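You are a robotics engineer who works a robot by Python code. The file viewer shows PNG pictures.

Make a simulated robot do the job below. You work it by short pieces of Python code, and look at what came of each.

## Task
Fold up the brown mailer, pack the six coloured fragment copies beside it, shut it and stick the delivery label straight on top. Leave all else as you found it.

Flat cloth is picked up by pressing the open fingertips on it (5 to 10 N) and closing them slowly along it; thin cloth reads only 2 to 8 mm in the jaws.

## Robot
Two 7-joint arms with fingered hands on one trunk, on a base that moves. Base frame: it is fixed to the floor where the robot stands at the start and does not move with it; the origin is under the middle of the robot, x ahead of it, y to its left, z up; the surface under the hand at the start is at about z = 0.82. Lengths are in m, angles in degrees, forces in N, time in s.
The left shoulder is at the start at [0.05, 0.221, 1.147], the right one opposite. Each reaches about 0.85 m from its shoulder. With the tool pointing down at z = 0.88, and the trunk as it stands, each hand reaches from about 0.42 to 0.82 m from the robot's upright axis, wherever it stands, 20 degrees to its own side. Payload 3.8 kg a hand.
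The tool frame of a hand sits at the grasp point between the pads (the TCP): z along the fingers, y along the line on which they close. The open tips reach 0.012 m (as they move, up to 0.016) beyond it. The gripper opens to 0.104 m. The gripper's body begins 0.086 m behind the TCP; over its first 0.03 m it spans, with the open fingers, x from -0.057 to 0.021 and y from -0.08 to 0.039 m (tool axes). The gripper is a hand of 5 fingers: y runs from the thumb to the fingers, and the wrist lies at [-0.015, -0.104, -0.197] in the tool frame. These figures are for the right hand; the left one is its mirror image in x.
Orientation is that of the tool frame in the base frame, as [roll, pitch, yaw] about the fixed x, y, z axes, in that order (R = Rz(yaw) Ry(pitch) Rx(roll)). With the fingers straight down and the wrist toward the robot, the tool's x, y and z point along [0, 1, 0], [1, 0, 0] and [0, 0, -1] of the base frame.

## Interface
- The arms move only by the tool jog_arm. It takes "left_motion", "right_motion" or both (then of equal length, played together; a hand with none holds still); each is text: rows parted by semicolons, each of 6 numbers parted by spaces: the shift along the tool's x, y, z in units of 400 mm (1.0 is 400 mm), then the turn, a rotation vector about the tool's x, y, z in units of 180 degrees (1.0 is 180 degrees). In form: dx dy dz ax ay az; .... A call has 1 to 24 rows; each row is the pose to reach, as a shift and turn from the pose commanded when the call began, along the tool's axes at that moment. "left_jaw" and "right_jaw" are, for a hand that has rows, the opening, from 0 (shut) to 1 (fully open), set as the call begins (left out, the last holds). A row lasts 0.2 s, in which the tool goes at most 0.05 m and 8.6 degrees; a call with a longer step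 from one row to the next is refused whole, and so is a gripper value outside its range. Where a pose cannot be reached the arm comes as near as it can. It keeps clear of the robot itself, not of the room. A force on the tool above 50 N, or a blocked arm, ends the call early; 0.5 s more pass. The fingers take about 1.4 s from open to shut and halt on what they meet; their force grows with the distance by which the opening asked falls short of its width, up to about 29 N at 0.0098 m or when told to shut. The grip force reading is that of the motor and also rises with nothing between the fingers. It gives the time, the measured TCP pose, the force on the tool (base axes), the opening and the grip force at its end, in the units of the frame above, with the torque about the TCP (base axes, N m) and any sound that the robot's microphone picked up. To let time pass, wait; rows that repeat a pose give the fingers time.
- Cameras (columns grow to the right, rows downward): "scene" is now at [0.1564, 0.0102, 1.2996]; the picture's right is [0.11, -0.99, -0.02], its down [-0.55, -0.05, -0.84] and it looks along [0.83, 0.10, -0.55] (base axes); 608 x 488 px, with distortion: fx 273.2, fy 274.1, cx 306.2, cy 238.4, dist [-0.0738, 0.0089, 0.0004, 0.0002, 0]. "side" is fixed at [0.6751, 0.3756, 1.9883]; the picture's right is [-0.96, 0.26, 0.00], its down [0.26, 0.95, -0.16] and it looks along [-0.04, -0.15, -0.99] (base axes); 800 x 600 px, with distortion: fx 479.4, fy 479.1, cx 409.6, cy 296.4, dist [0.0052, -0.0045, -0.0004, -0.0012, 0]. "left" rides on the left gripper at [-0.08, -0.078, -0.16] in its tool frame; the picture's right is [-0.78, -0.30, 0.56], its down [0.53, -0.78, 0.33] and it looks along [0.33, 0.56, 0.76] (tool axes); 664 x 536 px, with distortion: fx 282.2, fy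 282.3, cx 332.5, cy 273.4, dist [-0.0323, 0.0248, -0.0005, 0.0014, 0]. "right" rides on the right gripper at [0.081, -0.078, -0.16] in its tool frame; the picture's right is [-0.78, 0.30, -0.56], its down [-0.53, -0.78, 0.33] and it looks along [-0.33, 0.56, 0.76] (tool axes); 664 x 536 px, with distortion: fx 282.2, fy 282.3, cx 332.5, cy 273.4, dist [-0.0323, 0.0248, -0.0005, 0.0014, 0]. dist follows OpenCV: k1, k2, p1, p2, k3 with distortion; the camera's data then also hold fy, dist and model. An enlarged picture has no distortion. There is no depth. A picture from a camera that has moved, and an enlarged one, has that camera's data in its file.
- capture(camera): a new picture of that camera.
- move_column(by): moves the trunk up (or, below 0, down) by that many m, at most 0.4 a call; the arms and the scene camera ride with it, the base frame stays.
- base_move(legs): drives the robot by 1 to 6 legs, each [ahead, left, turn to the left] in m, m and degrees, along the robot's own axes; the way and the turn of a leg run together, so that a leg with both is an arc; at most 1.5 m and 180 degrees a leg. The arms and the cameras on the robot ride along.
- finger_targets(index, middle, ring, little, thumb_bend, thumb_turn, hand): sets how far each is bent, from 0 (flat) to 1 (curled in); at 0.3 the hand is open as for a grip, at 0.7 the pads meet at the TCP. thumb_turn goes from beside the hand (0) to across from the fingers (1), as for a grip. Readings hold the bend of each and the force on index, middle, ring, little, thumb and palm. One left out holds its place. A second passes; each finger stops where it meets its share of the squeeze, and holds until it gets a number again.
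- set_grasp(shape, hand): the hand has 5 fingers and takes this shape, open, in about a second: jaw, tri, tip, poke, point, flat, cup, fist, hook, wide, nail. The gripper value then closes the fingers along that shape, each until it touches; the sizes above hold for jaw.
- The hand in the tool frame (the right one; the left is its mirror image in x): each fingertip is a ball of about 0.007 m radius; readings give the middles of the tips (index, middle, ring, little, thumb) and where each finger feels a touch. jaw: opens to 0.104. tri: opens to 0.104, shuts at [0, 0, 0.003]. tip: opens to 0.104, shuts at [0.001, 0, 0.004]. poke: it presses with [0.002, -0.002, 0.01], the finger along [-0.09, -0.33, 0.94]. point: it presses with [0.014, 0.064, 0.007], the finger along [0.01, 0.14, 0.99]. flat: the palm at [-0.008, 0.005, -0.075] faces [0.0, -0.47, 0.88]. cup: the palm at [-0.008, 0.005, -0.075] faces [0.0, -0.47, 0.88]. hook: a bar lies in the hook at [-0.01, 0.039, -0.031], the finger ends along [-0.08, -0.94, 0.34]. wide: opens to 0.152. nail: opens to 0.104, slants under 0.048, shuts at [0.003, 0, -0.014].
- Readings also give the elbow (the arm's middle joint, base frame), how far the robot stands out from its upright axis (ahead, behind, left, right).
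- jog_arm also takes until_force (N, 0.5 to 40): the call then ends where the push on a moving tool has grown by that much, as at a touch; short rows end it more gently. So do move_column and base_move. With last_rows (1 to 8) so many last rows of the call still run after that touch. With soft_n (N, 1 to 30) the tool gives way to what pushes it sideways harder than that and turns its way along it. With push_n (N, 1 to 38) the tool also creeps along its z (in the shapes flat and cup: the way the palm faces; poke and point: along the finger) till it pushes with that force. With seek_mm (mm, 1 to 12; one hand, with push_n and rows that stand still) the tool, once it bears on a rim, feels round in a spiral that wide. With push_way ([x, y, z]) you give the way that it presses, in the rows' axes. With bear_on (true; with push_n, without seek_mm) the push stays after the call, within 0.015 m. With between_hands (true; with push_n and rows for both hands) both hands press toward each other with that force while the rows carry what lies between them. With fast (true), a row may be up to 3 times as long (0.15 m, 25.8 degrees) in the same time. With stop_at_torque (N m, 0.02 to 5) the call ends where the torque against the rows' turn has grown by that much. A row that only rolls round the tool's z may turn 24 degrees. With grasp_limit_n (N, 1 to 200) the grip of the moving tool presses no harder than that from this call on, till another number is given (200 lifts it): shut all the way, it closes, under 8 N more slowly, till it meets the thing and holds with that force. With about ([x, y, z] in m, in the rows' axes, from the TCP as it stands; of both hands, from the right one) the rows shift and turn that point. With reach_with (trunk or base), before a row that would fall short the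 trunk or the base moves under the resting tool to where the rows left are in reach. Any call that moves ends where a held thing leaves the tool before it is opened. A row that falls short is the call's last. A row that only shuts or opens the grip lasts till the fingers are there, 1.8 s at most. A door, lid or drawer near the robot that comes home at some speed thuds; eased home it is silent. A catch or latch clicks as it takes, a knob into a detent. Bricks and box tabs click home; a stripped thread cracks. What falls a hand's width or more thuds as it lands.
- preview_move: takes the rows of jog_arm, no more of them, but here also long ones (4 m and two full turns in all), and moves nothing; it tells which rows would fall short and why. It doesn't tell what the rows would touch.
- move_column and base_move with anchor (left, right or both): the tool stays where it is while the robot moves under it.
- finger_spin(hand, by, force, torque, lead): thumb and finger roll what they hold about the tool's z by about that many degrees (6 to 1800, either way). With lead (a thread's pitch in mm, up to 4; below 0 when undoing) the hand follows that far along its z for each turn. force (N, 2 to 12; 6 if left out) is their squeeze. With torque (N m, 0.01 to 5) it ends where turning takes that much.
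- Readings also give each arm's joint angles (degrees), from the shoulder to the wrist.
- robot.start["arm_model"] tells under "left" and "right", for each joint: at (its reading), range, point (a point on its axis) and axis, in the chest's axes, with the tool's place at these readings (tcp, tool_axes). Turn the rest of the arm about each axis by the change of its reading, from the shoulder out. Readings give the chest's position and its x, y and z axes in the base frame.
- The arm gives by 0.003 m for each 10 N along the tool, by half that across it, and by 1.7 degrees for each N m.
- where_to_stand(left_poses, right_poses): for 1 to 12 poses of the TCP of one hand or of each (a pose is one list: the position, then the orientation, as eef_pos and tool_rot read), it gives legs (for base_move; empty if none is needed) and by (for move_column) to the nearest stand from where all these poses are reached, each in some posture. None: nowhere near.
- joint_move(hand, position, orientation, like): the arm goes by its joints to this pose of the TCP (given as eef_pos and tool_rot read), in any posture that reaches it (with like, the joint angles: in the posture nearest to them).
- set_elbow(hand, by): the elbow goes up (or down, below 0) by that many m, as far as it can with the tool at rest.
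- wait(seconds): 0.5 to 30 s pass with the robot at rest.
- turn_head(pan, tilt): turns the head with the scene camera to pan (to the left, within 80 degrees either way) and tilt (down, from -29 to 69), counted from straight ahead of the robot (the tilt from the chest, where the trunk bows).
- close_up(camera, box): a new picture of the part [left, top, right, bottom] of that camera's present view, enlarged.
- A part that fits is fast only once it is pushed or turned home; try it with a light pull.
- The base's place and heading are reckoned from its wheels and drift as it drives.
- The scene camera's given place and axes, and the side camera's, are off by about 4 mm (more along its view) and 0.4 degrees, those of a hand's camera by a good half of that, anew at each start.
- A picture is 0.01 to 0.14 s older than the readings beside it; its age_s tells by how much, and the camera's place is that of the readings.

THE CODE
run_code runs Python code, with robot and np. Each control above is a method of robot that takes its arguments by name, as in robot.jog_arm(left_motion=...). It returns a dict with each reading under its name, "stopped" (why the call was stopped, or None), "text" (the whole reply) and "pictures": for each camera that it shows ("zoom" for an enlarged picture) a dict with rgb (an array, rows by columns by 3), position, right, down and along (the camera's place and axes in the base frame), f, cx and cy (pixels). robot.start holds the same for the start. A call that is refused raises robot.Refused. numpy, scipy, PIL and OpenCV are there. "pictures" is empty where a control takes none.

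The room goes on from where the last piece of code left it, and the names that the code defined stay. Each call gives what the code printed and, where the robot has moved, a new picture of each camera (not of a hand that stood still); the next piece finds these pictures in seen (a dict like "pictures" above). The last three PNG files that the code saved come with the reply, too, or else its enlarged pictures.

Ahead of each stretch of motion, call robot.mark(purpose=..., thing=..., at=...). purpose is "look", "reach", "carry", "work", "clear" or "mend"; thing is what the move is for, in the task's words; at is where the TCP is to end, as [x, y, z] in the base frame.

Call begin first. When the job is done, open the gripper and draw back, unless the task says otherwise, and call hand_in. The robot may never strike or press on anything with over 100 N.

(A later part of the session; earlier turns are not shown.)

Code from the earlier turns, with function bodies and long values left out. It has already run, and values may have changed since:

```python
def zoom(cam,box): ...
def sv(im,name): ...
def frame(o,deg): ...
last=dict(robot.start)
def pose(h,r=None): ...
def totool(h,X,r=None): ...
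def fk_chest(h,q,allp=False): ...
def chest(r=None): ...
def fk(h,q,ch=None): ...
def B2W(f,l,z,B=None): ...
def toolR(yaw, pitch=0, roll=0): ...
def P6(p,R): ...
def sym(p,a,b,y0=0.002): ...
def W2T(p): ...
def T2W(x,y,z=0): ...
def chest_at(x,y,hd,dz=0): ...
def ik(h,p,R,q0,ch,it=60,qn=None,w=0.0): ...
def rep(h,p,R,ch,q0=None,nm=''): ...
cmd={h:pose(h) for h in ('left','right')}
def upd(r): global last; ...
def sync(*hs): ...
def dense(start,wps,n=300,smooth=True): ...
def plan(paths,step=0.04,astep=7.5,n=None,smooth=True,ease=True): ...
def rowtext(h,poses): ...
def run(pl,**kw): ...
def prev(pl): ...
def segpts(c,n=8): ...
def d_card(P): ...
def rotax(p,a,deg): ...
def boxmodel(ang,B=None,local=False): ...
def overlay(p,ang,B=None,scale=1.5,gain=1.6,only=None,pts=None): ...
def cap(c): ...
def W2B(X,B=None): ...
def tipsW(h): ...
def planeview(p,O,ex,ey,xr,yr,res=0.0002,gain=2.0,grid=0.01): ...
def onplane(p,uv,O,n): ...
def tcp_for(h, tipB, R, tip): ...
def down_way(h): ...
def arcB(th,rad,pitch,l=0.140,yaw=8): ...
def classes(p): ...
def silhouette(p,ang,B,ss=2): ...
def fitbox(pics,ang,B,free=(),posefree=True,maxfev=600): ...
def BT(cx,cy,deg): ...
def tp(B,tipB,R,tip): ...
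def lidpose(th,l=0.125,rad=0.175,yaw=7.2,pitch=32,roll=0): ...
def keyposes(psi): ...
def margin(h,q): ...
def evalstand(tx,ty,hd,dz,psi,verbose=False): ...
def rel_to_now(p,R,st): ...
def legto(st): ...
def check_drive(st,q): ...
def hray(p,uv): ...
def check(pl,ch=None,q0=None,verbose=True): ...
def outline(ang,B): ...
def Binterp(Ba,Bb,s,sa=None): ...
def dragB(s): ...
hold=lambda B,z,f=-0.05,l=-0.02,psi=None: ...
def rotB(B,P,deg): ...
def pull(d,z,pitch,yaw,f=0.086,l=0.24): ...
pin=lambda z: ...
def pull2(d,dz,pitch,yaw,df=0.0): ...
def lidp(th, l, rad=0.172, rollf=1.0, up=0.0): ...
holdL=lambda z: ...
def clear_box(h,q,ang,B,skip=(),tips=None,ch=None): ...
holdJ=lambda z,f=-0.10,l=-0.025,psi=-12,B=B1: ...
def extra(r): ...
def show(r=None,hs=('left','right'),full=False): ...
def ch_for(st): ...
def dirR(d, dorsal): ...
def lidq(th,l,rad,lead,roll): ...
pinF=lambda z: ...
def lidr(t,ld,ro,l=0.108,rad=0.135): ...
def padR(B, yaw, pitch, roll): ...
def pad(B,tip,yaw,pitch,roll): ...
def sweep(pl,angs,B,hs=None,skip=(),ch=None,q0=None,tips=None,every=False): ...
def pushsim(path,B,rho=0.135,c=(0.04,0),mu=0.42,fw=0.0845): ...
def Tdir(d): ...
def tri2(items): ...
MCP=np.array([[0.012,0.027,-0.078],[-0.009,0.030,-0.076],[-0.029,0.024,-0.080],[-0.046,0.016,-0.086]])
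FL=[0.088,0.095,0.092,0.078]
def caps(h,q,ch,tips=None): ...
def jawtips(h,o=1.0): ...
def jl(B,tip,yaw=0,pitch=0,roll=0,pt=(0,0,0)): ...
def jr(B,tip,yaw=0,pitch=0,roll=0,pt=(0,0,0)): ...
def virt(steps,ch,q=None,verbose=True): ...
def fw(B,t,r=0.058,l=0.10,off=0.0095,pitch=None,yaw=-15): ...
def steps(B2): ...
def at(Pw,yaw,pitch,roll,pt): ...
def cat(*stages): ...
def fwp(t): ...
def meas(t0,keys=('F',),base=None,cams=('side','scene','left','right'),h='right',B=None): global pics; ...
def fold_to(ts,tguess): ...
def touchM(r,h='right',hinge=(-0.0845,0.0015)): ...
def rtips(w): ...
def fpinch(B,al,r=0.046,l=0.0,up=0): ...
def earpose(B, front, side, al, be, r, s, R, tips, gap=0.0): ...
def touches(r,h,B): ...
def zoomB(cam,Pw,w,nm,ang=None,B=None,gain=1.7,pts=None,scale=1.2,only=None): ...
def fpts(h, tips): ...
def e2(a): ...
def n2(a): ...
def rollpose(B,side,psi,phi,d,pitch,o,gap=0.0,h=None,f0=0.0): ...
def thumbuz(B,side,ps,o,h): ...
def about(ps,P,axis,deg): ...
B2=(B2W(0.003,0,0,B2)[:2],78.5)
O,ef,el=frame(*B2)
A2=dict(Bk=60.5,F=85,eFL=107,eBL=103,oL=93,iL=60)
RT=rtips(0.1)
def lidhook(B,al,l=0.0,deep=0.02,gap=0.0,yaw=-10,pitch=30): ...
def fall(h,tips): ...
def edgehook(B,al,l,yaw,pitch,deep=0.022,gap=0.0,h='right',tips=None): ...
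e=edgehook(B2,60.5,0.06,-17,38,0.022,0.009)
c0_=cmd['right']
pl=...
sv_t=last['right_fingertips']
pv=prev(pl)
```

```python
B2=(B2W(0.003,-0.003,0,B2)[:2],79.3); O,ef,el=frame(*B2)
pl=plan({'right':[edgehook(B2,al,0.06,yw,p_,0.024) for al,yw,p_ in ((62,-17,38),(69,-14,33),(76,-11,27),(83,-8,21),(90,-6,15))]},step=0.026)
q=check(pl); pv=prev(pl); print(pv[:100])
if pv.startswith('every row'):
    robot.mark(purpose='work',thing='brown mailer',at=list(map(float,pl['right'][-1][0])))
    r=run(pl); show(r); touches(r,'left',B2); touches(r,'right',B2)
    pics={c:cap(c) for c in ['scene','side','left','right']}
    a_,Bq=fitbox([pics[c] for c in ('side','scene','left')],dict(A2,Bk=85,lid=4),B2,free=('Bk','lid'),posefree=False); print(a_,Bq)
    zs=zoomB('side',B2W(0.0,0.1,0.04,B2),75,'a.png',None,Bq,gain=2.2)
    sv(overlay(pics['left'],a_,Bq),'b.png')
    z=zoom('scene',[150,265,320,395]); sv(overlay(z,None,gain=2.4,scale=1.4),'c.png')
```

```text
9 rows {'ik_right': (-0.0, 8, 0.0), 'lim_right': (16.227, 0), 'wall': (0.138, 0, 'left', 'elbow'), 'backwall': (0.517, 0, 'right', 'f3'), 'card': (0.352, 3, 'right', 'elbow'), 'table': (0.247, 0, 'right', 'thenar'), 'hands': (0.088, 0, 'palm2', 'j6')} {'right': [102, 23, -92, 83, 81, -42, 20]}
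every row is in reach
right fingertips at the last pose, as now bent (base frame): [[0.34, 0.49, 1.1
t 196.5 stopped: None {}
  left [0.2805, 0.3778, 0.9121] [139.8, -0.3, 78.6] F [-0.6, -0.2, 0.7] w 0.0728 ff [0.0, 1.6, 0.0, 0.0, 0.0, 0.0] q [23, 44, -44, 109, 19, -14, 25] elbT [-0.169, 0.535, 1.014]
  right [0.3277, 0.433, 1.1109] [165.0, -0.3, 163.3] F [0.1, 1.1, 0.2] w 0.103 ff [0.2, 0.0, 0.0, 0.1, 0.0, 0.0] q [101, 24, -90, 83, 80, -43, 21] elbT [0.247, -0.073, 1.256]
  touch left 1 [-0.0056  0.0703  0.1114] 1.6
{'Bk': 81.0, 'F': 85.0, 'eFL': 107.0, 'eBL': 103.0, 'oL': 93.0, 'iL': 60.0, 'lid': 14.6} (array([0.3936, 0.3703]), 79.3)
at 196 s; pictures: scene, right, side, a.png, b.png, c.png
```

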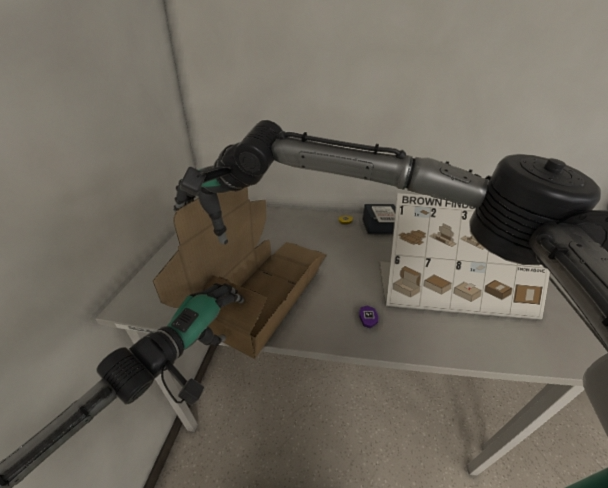

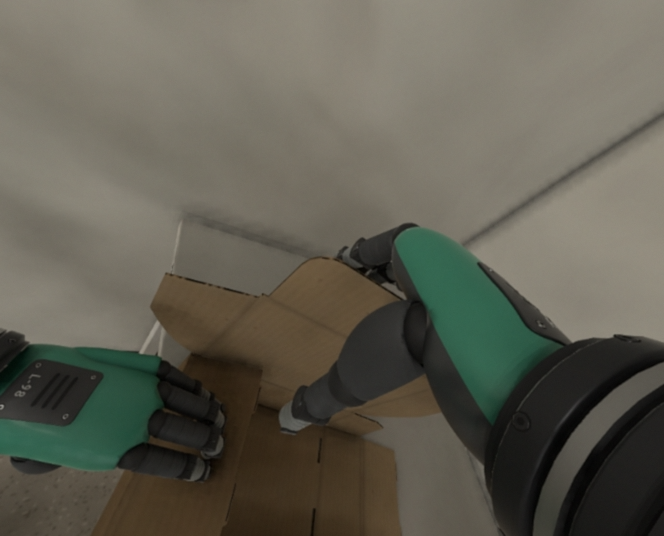

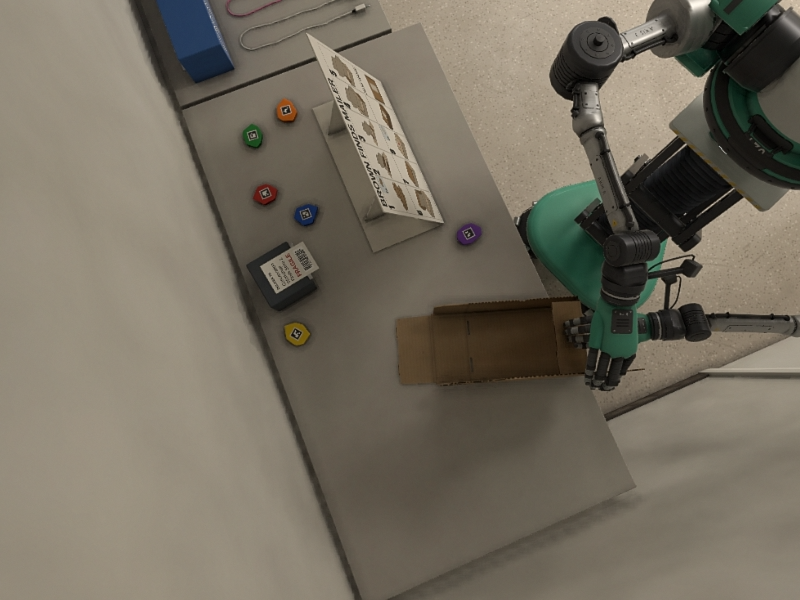

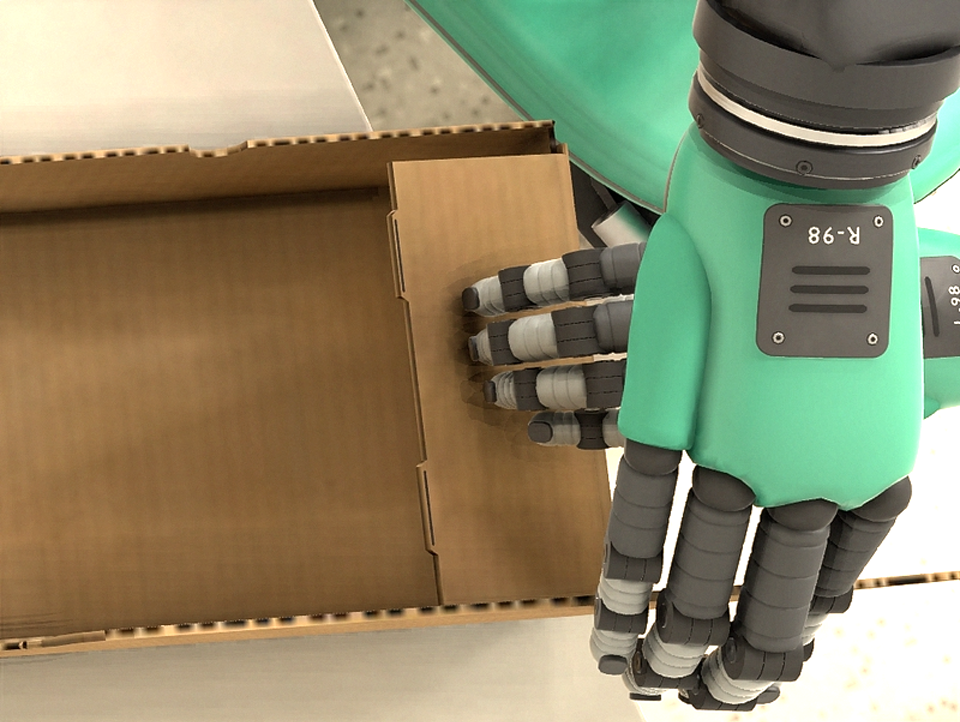

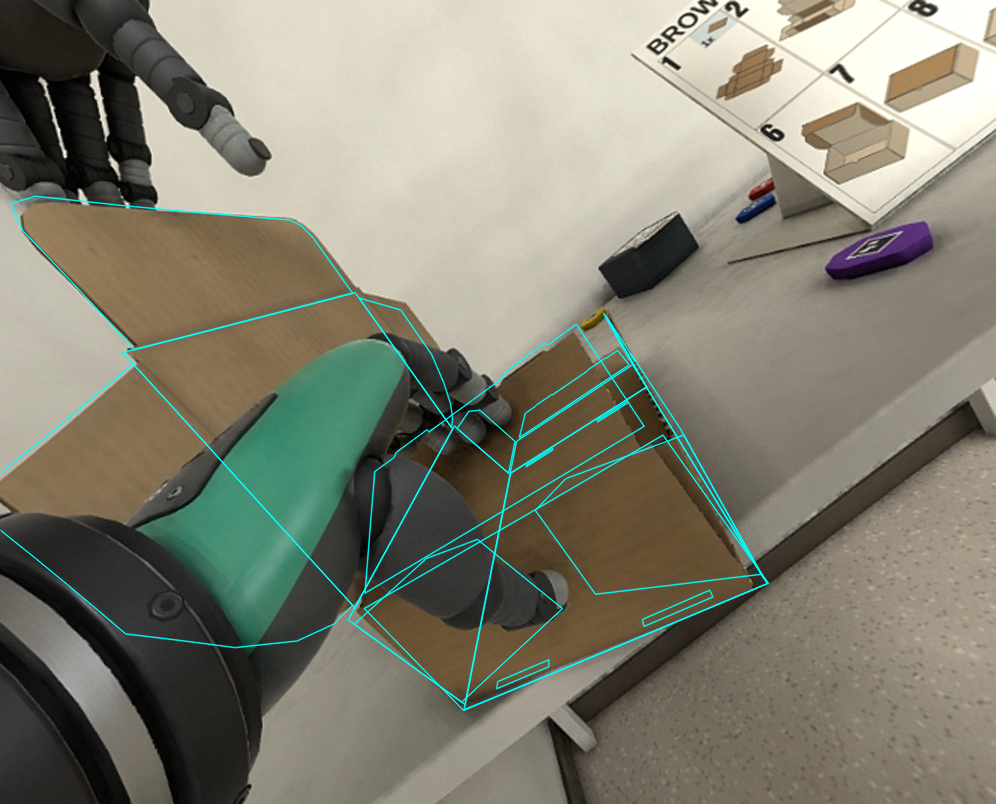

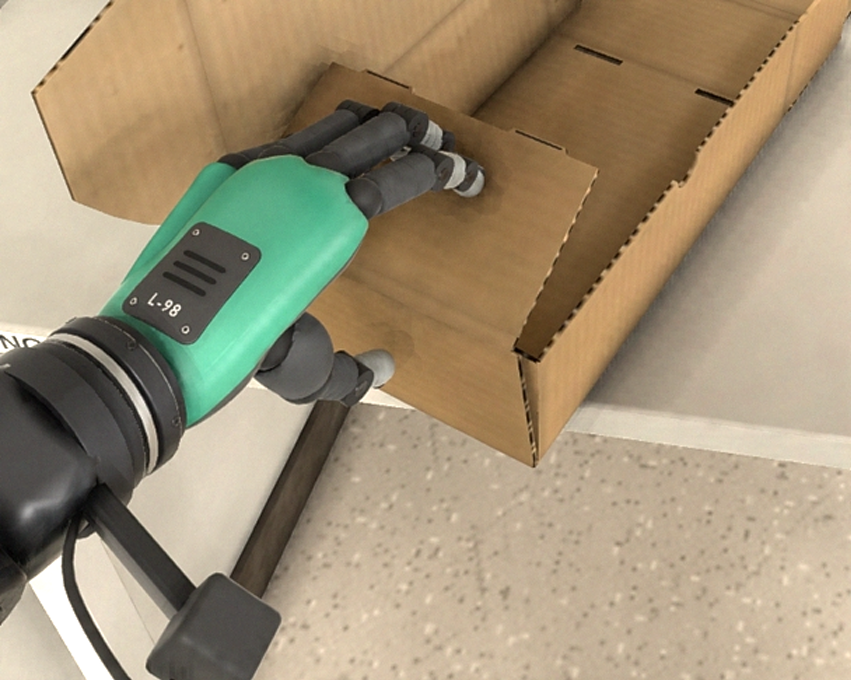

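```python
z=zoom('left',[180,340,380,500]); sv(overlay(z,None,gain=2.4,scale=1.3),'a.png')
z=zoom('right',[140,300,420,525]); sv(overlay(z,dict(A2,Bk=86,lid=5,eBL=92),B2,gain=2.4,scale=1.4,only=['Bk','eBR','base','lid','dL','iL']),'b.png')
z=zoom('scene',[225,215,335,303]); sv(overlay(z,dict(A2,Bk=86,lid=5,eBL=92),B2,gain=2.4,scale=1.4,only=['Bk','eBR','base','lid','dR','oR','F']),'c.png')
```

```text
at 196 s; pictures: a.png, b.png, c.png
```

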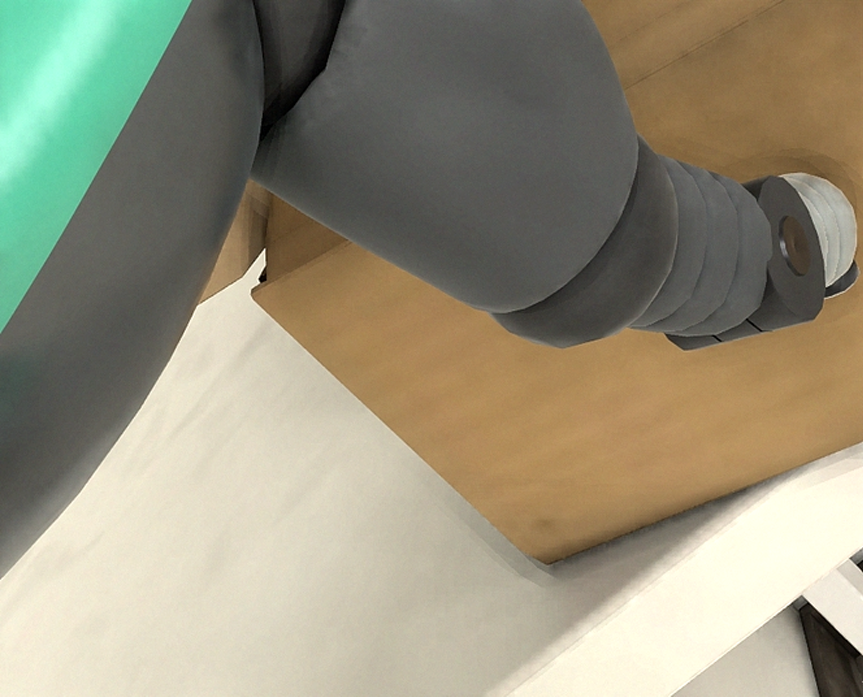

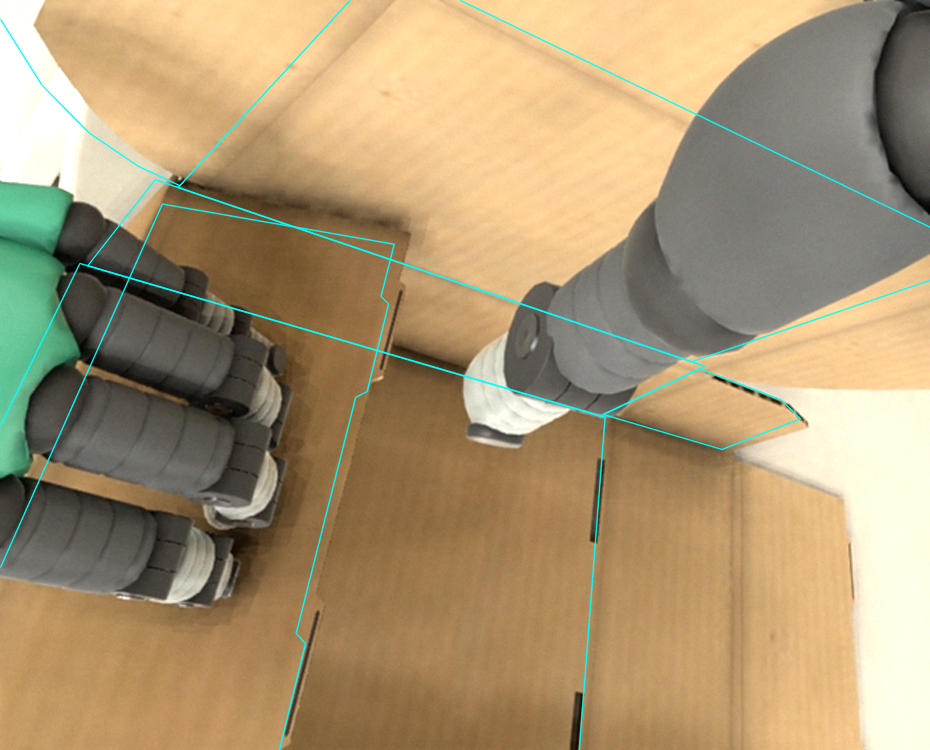

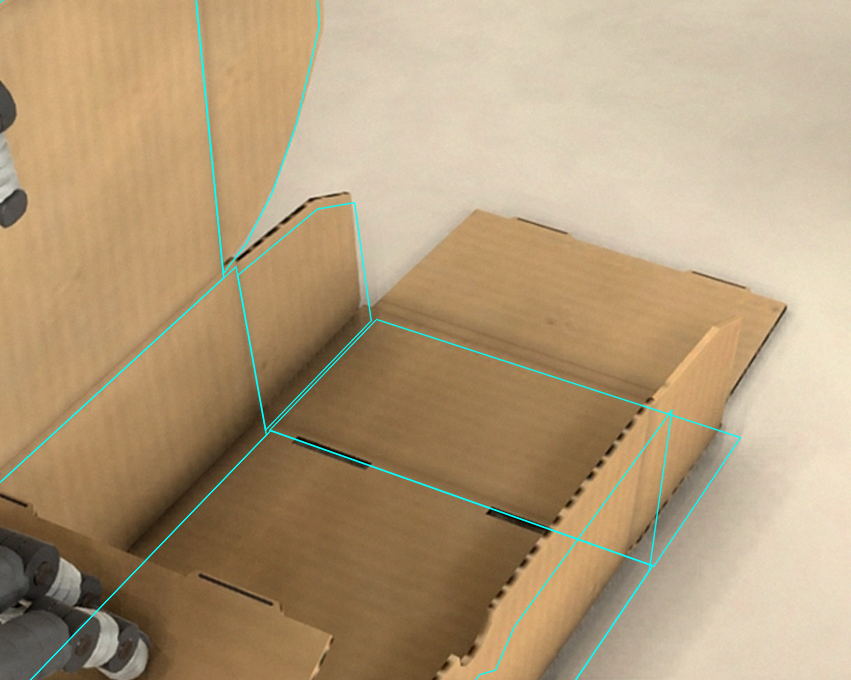

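```python
def rollsolve(B,side,psi,phi,d,o,ut=-0.0095,h=None,f0=0.0,pmax=45):
    h=h or ('left' if side>0 else 'right'); best=None
    for pt in np.arange(0,pmax,0.5):
        ps=rollpose(B,side,psi,phi,d,pt,o,h=h,f0=f0); X=W2B(ps[0]+ps[1]@jawtips(h,o)[4],B); u=0.1285-side*X[1]
        if best is None or abs(u-ut)<best[0]: best=(abs(u-ut),pt,ps,u,X[2])
    print('phi',phi,'pitch',best[1],'thumb',round(best[3],4),round(best[4],3))
    return best[2]
sync('left')
plA={'left':[rollsolve(B2,1,91,ph,0.056,0.63,ut) for ph,ut in ((72,-0.011),(83,-0.0105),(94,-0.010),(104,-0.0095))]}
q=check(plA); print(prev(plA)[:60])
robot.mark(purpose='work',thing='brown mailer',at=list(map(float,plA['left'][-1][0])))
r=run(plA,left_jaw=0.63); show(r); touches(r,'left',B2); touches(r,'right',B2)
print(np.round(W2B(tipsW('left'),B2),4))
zs=zoomB('side',B2W(0.0,0.1,0.04,B2),75,'a.png',None,Bq,gain=2.2)
z=zoom('right',[60,300,340,525]); sv(overlay(z,None,gain=2.4,scale=1.4),'b.png')
z=zoom('scene',[165,260,315,380]); sv(overlay(z,None,gain=2.4,scale=1.4),'c.png')
```

```text
phi 72 pitch 34.0 thumb -0.011 0.068
phi 83 pitch 29.0 thumb -0.0105 0.063
phi 94 pitch 26.5 thumb -0.0101 0.055
phi 104 pitch 27.5 thumb -0.0095 0.044
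4 rows {'ik_left': (-0.0, 3, 0.0), 'lim_left': (34.878, 0), 'wall': (0.129, 1, 'left', 'elbow'), 'backwall': (0.562, 0, 'right', 'f3'), 'card': (0.356, 0, 'right', 'elbow'), 'table': (0.1, 3, 'left', 'thenar'), 'hands': (0.091, 0, 'palm1', 'thumb')} {'left': [34, 43, -54, 105, 28, -27, 23]}
every row is in reach
left fingertips at the last pose, as n
t 197.8 stopped: None {}
  left [0.2901, 0.379, 0.8842] [152.6, -0.1, 79.3] F [0.1, 0.8, 2.2] w 0.0671 ff [1.1, 1.3, 0.2, 0.0, 0.0, 0.1] q [34, 43, -53, 105, 29, -27, 23] elbT [-0.133, 0.548, 1.031]
  right [0.3276, 0.4335, 1.111] [165.0, -0.3, 163.3] F [0.7, 0.9, 0.1] w 0.1045 ff [0.2, 0.0, 0.0, 0.0, 0.0, 0.1] q [101, 23, -90, 83, 80, -43, 21] elbT [0.247, -0.075, 1.256]
  touch left 0 [-0.0166  0.0659  0.0749] 1.1
  touch left 1 [0.0021 0.0632 0.0738] 1.3
[[-0.0161  0.065   0.08  ]
 [ 0.0005  0.0645  0.0797]
 [ 0.0164  0.0676  0.0837]
 [ 0.0306  0.0719  0.0947]
 [-0.011   0.1385  0.0426]]
at 198 s; pictures: scene, left, side, a.png, b.png, c.png
```

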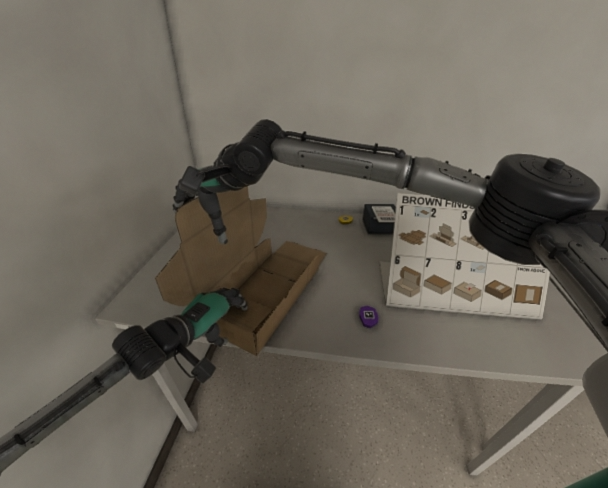

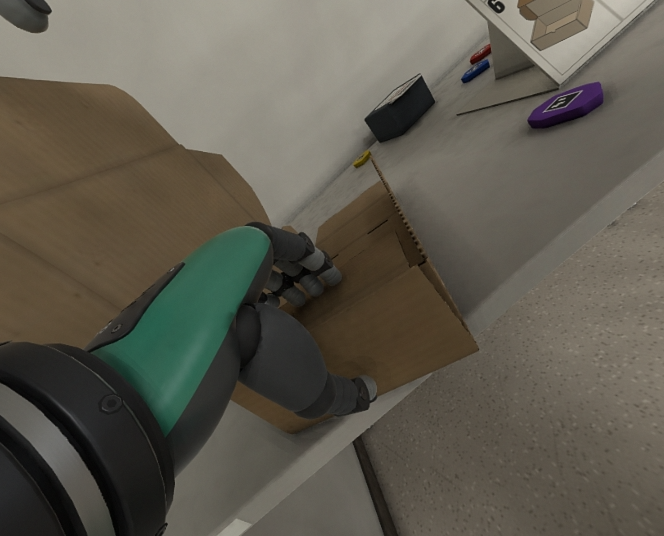

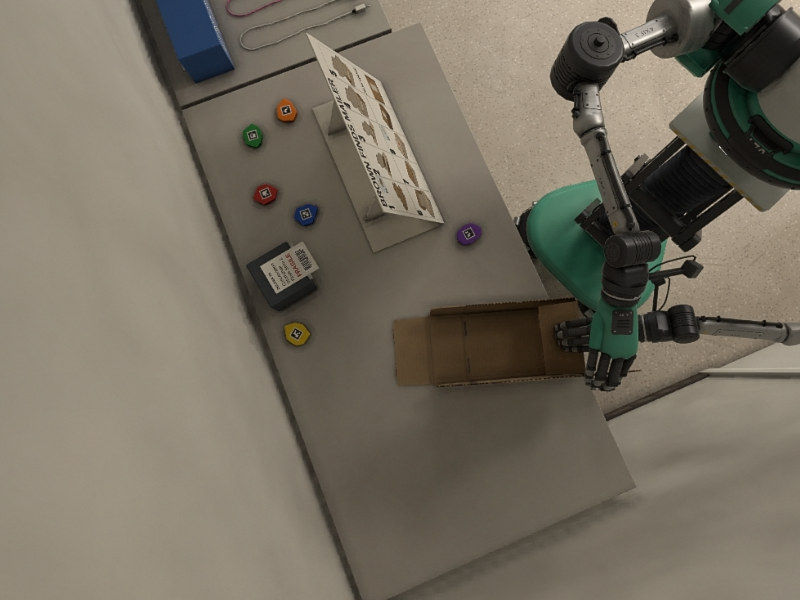

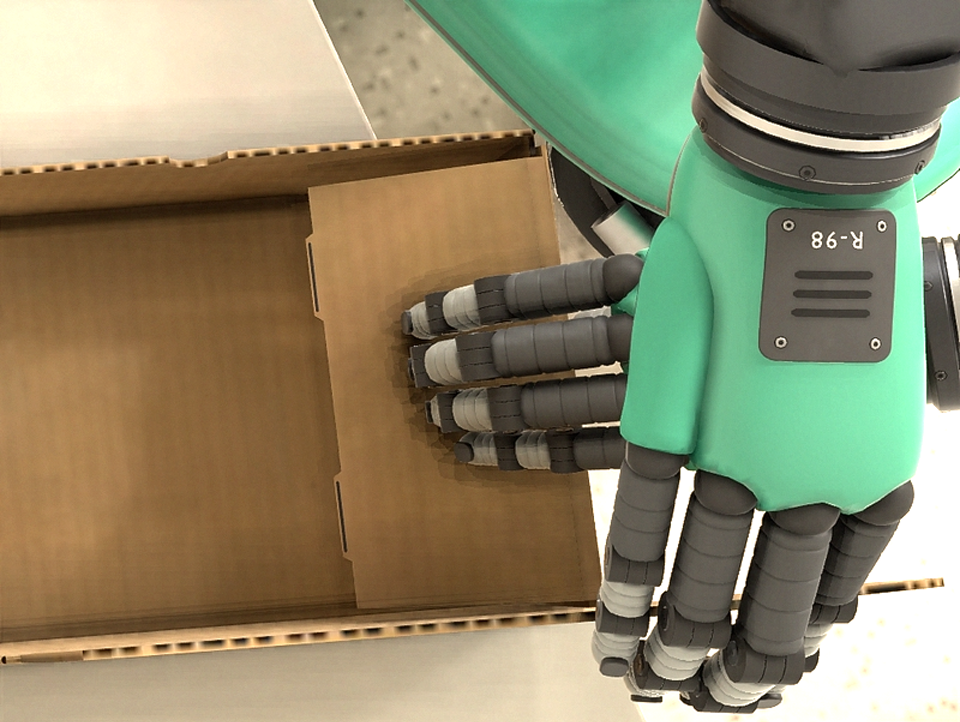

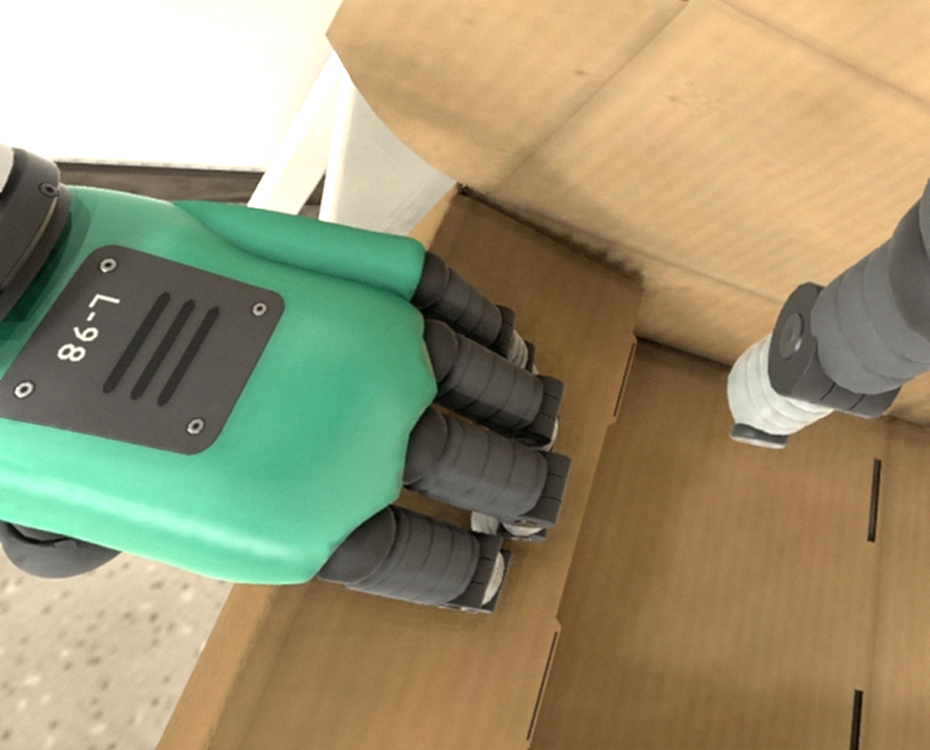

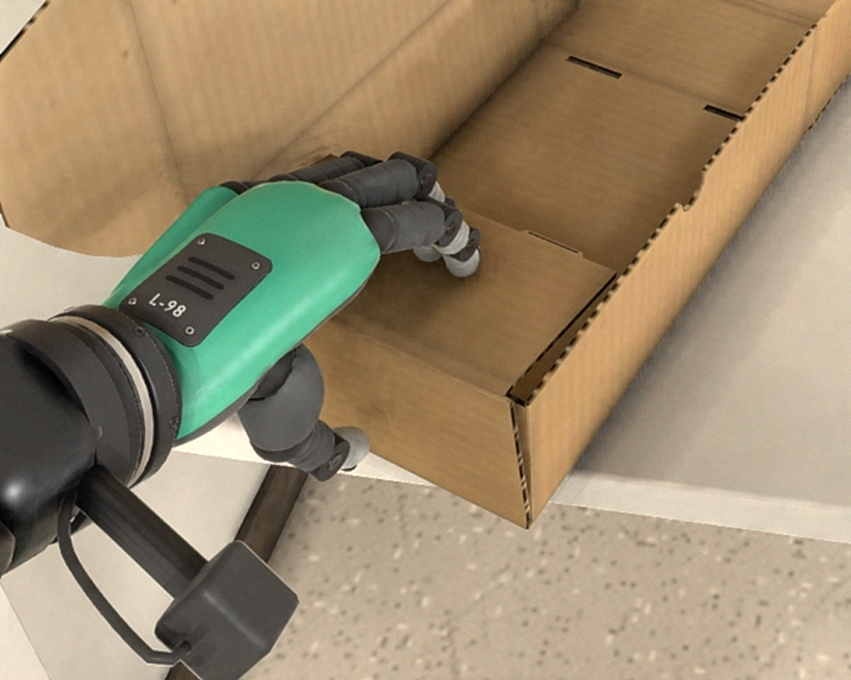

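```python
B2=(B2W(0.001,-0.0065,0,B2)[:2],79.5); O,ef,el=frame(*B2)
plB={'left':[rollsolve(B2,1,90,ph,0.054,0.5,ut) for ph,ut in ((112,-0.011),(121,-0.011),(129,-0.012))]}
plC={'left':[rollsolve(B2,1,90,ph,0.053,0.33,ut) for ph,ut in ((141,-0.010),(148,-0.010),(152,-0.011))]}
robot.mark(purpose='work',thing='brown mailer',at=list(map(float,plC['left'][-1][0])))
r=run(plB,left_jaw=0.5); show(r,('left',)); touches(r,'left',B2); print(np.round(W2B(tipsW('left'),B2),4))
if not r['stopped'] and max(last['left_finger forces'])<8:
    r=run(plC,left_jaw=0.33); show(r); touches(r,'left',B2); print(np.round(W2B(tipsW('left'),B2),4))
print([k for k in r if 'sound' in k],r['text'][-300:])
zs=zoomB('side',B2W(0.0,0.1,0.04,B2),75,'a.png',None,Bq,gain=2.2)
z=zoom('right',[60,300,340,525]); sv(overlay(z,None,gain=2.4,scale=1.4),'b.png')
z=zoom('scene',[165,260,315,380]); sv(overlay(z,None,gain=2.4,scale=1.4),'c.png')
```

```text
phi 112 pitch 1.5 thumb -0.0087 0.073
phi 121 pitch 4.5 thumb -0.011 0.061
phi 129 pitch 16.5 thumb -0.012 0.04
phi 141 pitch 1.5 thumb -0.0039 0.048
phi 148 pitch 1.5 thumb -0.0085 0.043
phi 152 pitch 8.5 thumb -0.011 0.035
Traceback (most recent call last):
  File "code109", line 5, in <module>
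    r=run(plB,left_jaw=0.5); show(r,('left',)); touches(r,'left',B2); print(np.round(W2B(tipsW('left'),B2),4))
  File "code11", line 50, in run
    r=upd(robot.jog_arm(**args,**kw))
          ~~~~~~~~~~~~~^^^^^^^^^^^^^
Refused: row 1 steps farther than a row can; nothing moved
at 198 s; pictures: scene, side
```

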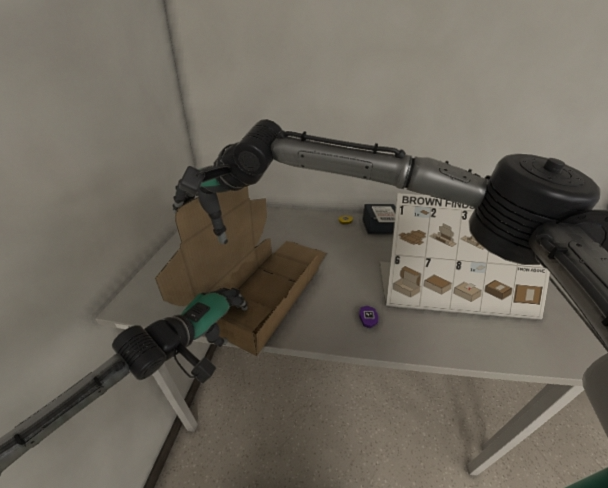

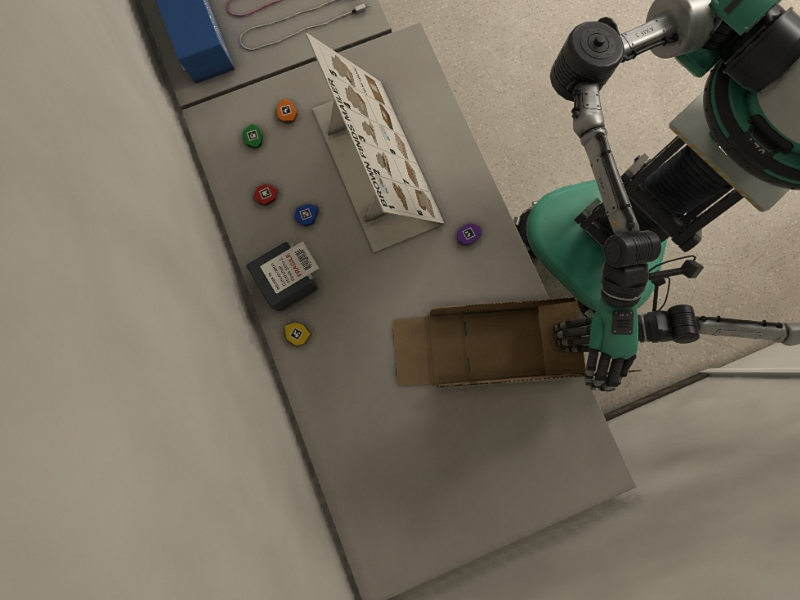

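```python
plB={'left':[rollpose(B2,1,90,ph,0.053,pt,0.53) for ph,pt in ((111,21),(120,15),(129,10))]}
plC={'left':[rollpose(B2,1,90,ph,0.053,pt,0.35) for ph,pt in ((141,6),(148,3),(153,1))]}
for pl_,o in ((plB,0.53),(plC,0.35)): print([thumbuz(B2,1,ps,o,'left').tolist() for ps in pl_['left']])
robot.mark(purpose='work',thing='brown mailer',at=list(map(float,plC['left'][-1][0])))
r=run(plB,left_jaw=0.53); show(r,('left',)); touches(r,'left',B2); print(np.round(W2B(tipsW('left'),B2),4))
if not r['stopped'] and max(last['left_finger forces'])<8:
    r=run(plC,left_jaw=0.35); show(r); touches(r,'left',B2); print(np.round(W2B(tipsW('left'),B2),4))
print([k for k in r if 'sound' in k],r['text'][-200:])
zs=zoomB('side',B2W(0.0,0.1,0.04,B2),75,'a.png',None,Bq,gain=2.2)
z=zoom('right',[60,300,340,525]); sv(overlay(z,None,gain=2.4,scale=1.4),'b.png')
z=zoom('scene',[165,260,315,380]); sv(overlay(z,None,gain=2.4,scale=1.4),'c.png')
```

```text
[[-0.008, 0.051], [-0.013, 0.049], [-0.017, 0.047]]
[[-0.006, 0.044], [-0.011, 0.042], [-0.014, 0.041]]
t 199.0 stopped: None {}
  left [0.2902, 0.3792, 0.8764] [170.2, 0.2, 79.1] F [1.9, 0.0, 1.7] w 0.055 ff [1.5, 1.8, 0.0, 0.0, 0.0, 0.0] q [47, 39, -59, 100, 42, -48, 18] elbT [-0.086, 0.543, 1.056]
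  touch left 0 [-0.0169  0.0775  0.054 ] 1.5
  touch left 1 [0.0018 0.0756 0.0524] 1.8
[[-0.0175  0.0755  0.0584]
 [ 0.0006  0.0734  0.0582]
 [ 0.0164  0.0757  0.0624]
 [ 0.031   0.0758  0.0758]
 [-0.0106  0.1436  0.0475]]
t 200.1 stopped: None {}
  left [0.284, 0.3807, 0.8641] [179.0, 0.1, 79.2] F [1.4, -0.7, 2.2] w 0.0461 ff [1.6, 0.5, 0.2, 0.0, 0.9, 0.0] q [50, 36, -61, 96, 47, -56, 15] elbT [-0.067, 0.535, 1.058]
  right [0.3292, 0.4335, 1.1122] [165.0, -0.3, 163.3] F [-0.2, -0.3, -0.6] w 0.1045 ff [0.1, 0.0, 0.0, 0.1, 0.0, 0.0] q [101, 23, -90, 83, 80, -43, 21] elbT [0.247, -0.071, 1.25]
  touch left 0 [-0.0167  0.088   0.0368] 1.6
  touch left 1 [0.     0.0866 0.0367] 0.5
  touch left 4 [-0.011   0.1331  0.042 ] 0.9
[[-0.0171  0.0837  0.0404]
 [ 0.0004  0.0819  0.0411]
 [ 0.017   0.0847  0.0447]
 [ 0.0323  0.0839  0.0565]
 [-0.0104  0.1405  0.0422]]
[] 
stands out: [0.668, 0.33, 0.447, 0.375]
chest position: [-0.1692, 0.089, 1.2242]
chest axes: [[0.888, 0.4544, -0.0699], [-0.4555, 0.8902, 0.0], [0.0623, 0.0318, 0.9976]]
head pan, tilt: [-12.0, 30.1]
at 200 s; pictures: scene, left, side, a.png, b.png, c.png
```

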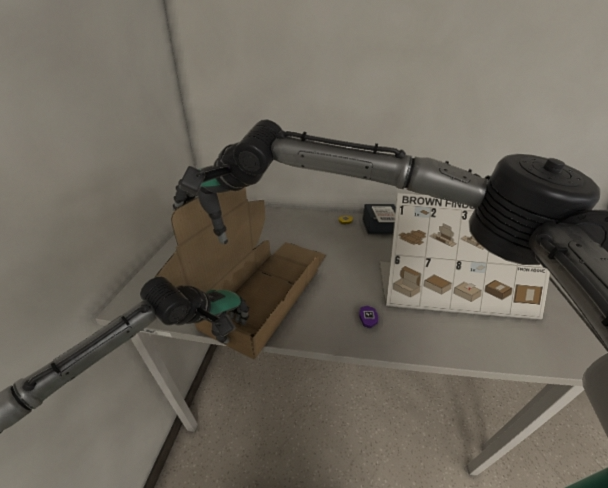

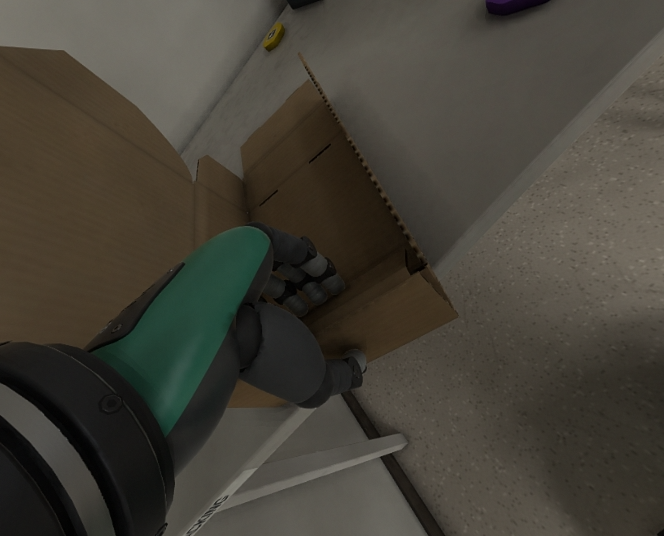

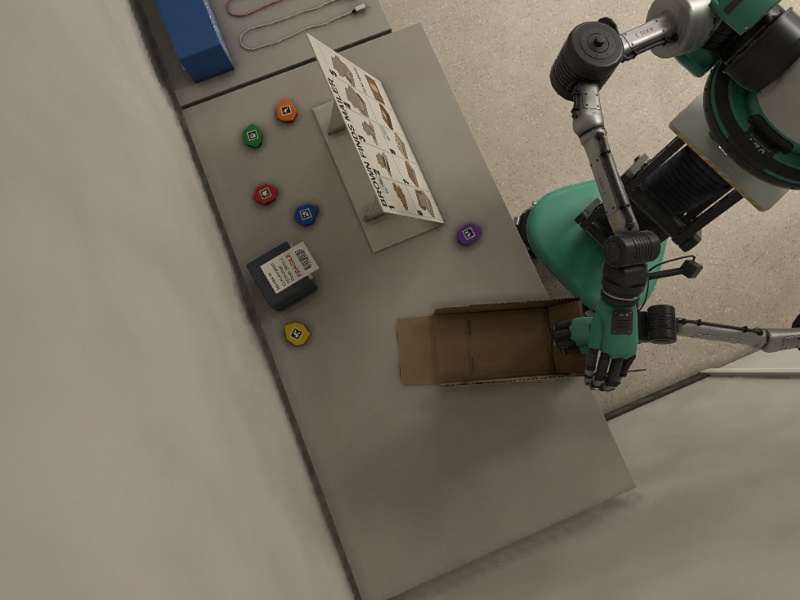

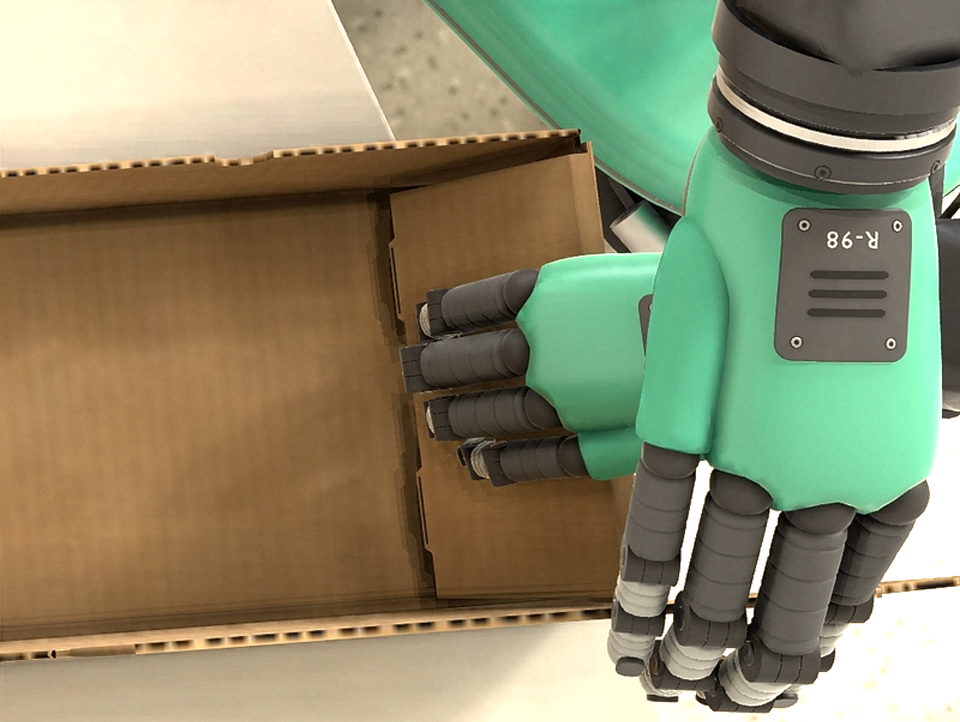

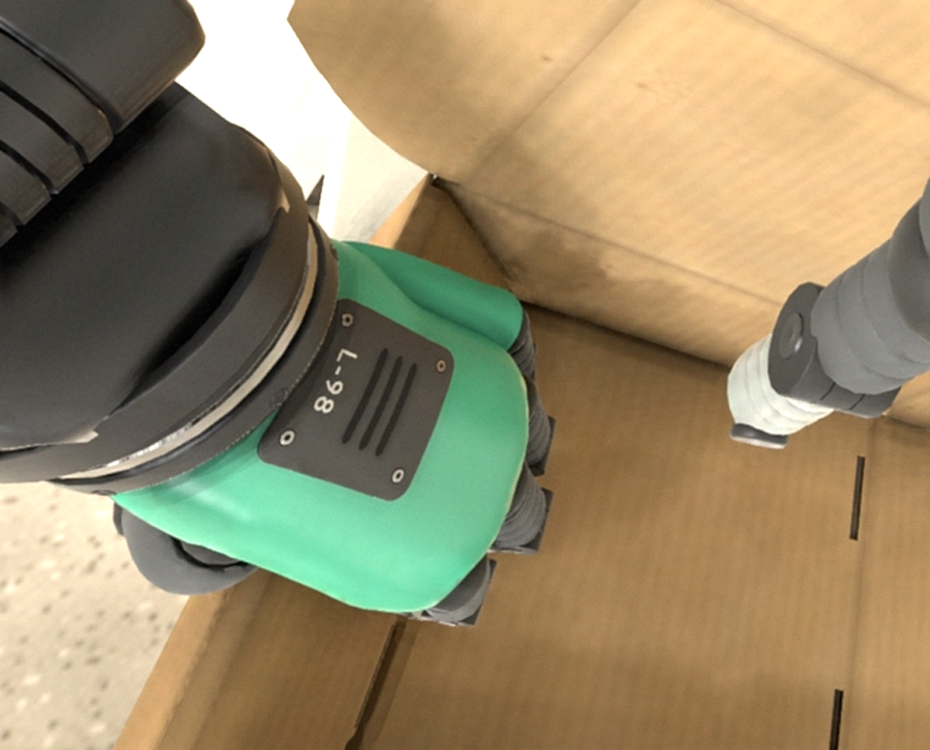

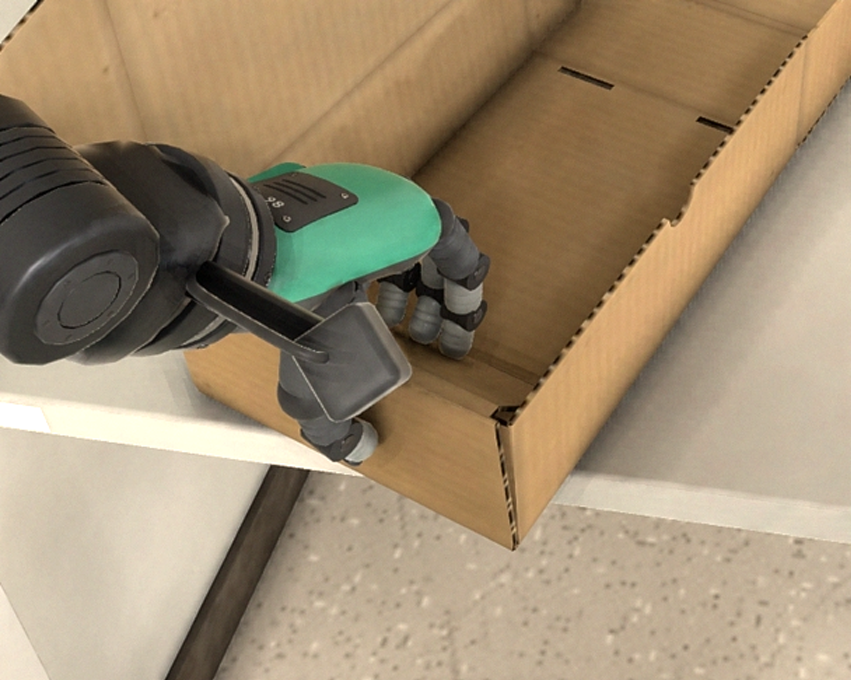

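```python
p0,R0=cmd['left']; R1=toolR(B2[1]-90,0,0)
pl={'left':[(p0+[0,0,-dz],R1) for dz in (0.004,0.007,0.008,0.008,0.008)]}
robot.mark(purpose='work',thing='brown mailer',at=list(map(float,pl['left'][-1][0])))
r=run(pl,left_jaw=0); show(r); touches(r,'left',B2); print(np.round(W2B(tipsW('left'),B2),4))
print([(k,r[k]) for k in r if 'sound' in k or 'heard' in k],r['text'][:200])
zs=zoomB('side',B2W(0.0,0.1,0.04,B2),75,'a.png',None,Bq,gain=2.2)
z=zoom('right',[60,300,340,525]); sv(overlay(z,None,gain=2.4,scale=1.4),'b.png')
z=zoom('scene',[165,260,315,380]); sv(overlay(z,None,gain=2.4,scale=1.4),'c.png')
```

```text
t 201.7 stopped: None {}
  left [0.2816, 0.3802, 0.8561] [-179.7, 0.3, 79.3] F [-0.6, -0.6, 2.3] w 0.0296 ff [5.7, 2.2, 0.3, 0.0, 8.8, 0.1] q [51, 35, -62, 94, 47, -57, 15] elbT [-0.059, 0.534, 1.057]
  right [0.3292, 0.4334, 1.1124] [165.0, -0.3, 163.2] F [0.2, 0.2, -0.5] w 0.1045 ff [0.4, 0.1, 0.0, 0.0, 0.0, 0.0] q [101, 23, -90, 83, 80, -43, 21] elbT [0.247, -0.071, 1.25]
  touch left 0 [-0.0172  0.0995  0.0308] 5.7
  touch left 1 [-0.0003  0.0988  0.0307] 2.2
  touch left 4 [-0.0115  0.1264  0.0353] 8.8
[[-0.0175  0.0954  0.0313]
 [-0.0011  0.0941  0.0317]
 [ 0.0156  0.0946  0.0359]
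 [ 0.0314  0.0946  0.0485]
 [-0.0112  0.1313  0.0355]]
[] time_s: 201.7
left_eef_pos: [0.2816, 0.3802, 0.8561]
left_tool_rot: [-179.7, 0.3, 79.3]
left_wrist_force: [-0.6, -0.6, 2.3]
left_mean force: [-1.05, -0.3, 1.51]
left_wrist_torque: [0.01, 0.0, 0.0]
lef
at 202 s; pictures: scene, left, side, a.png, b.png, c.png
```

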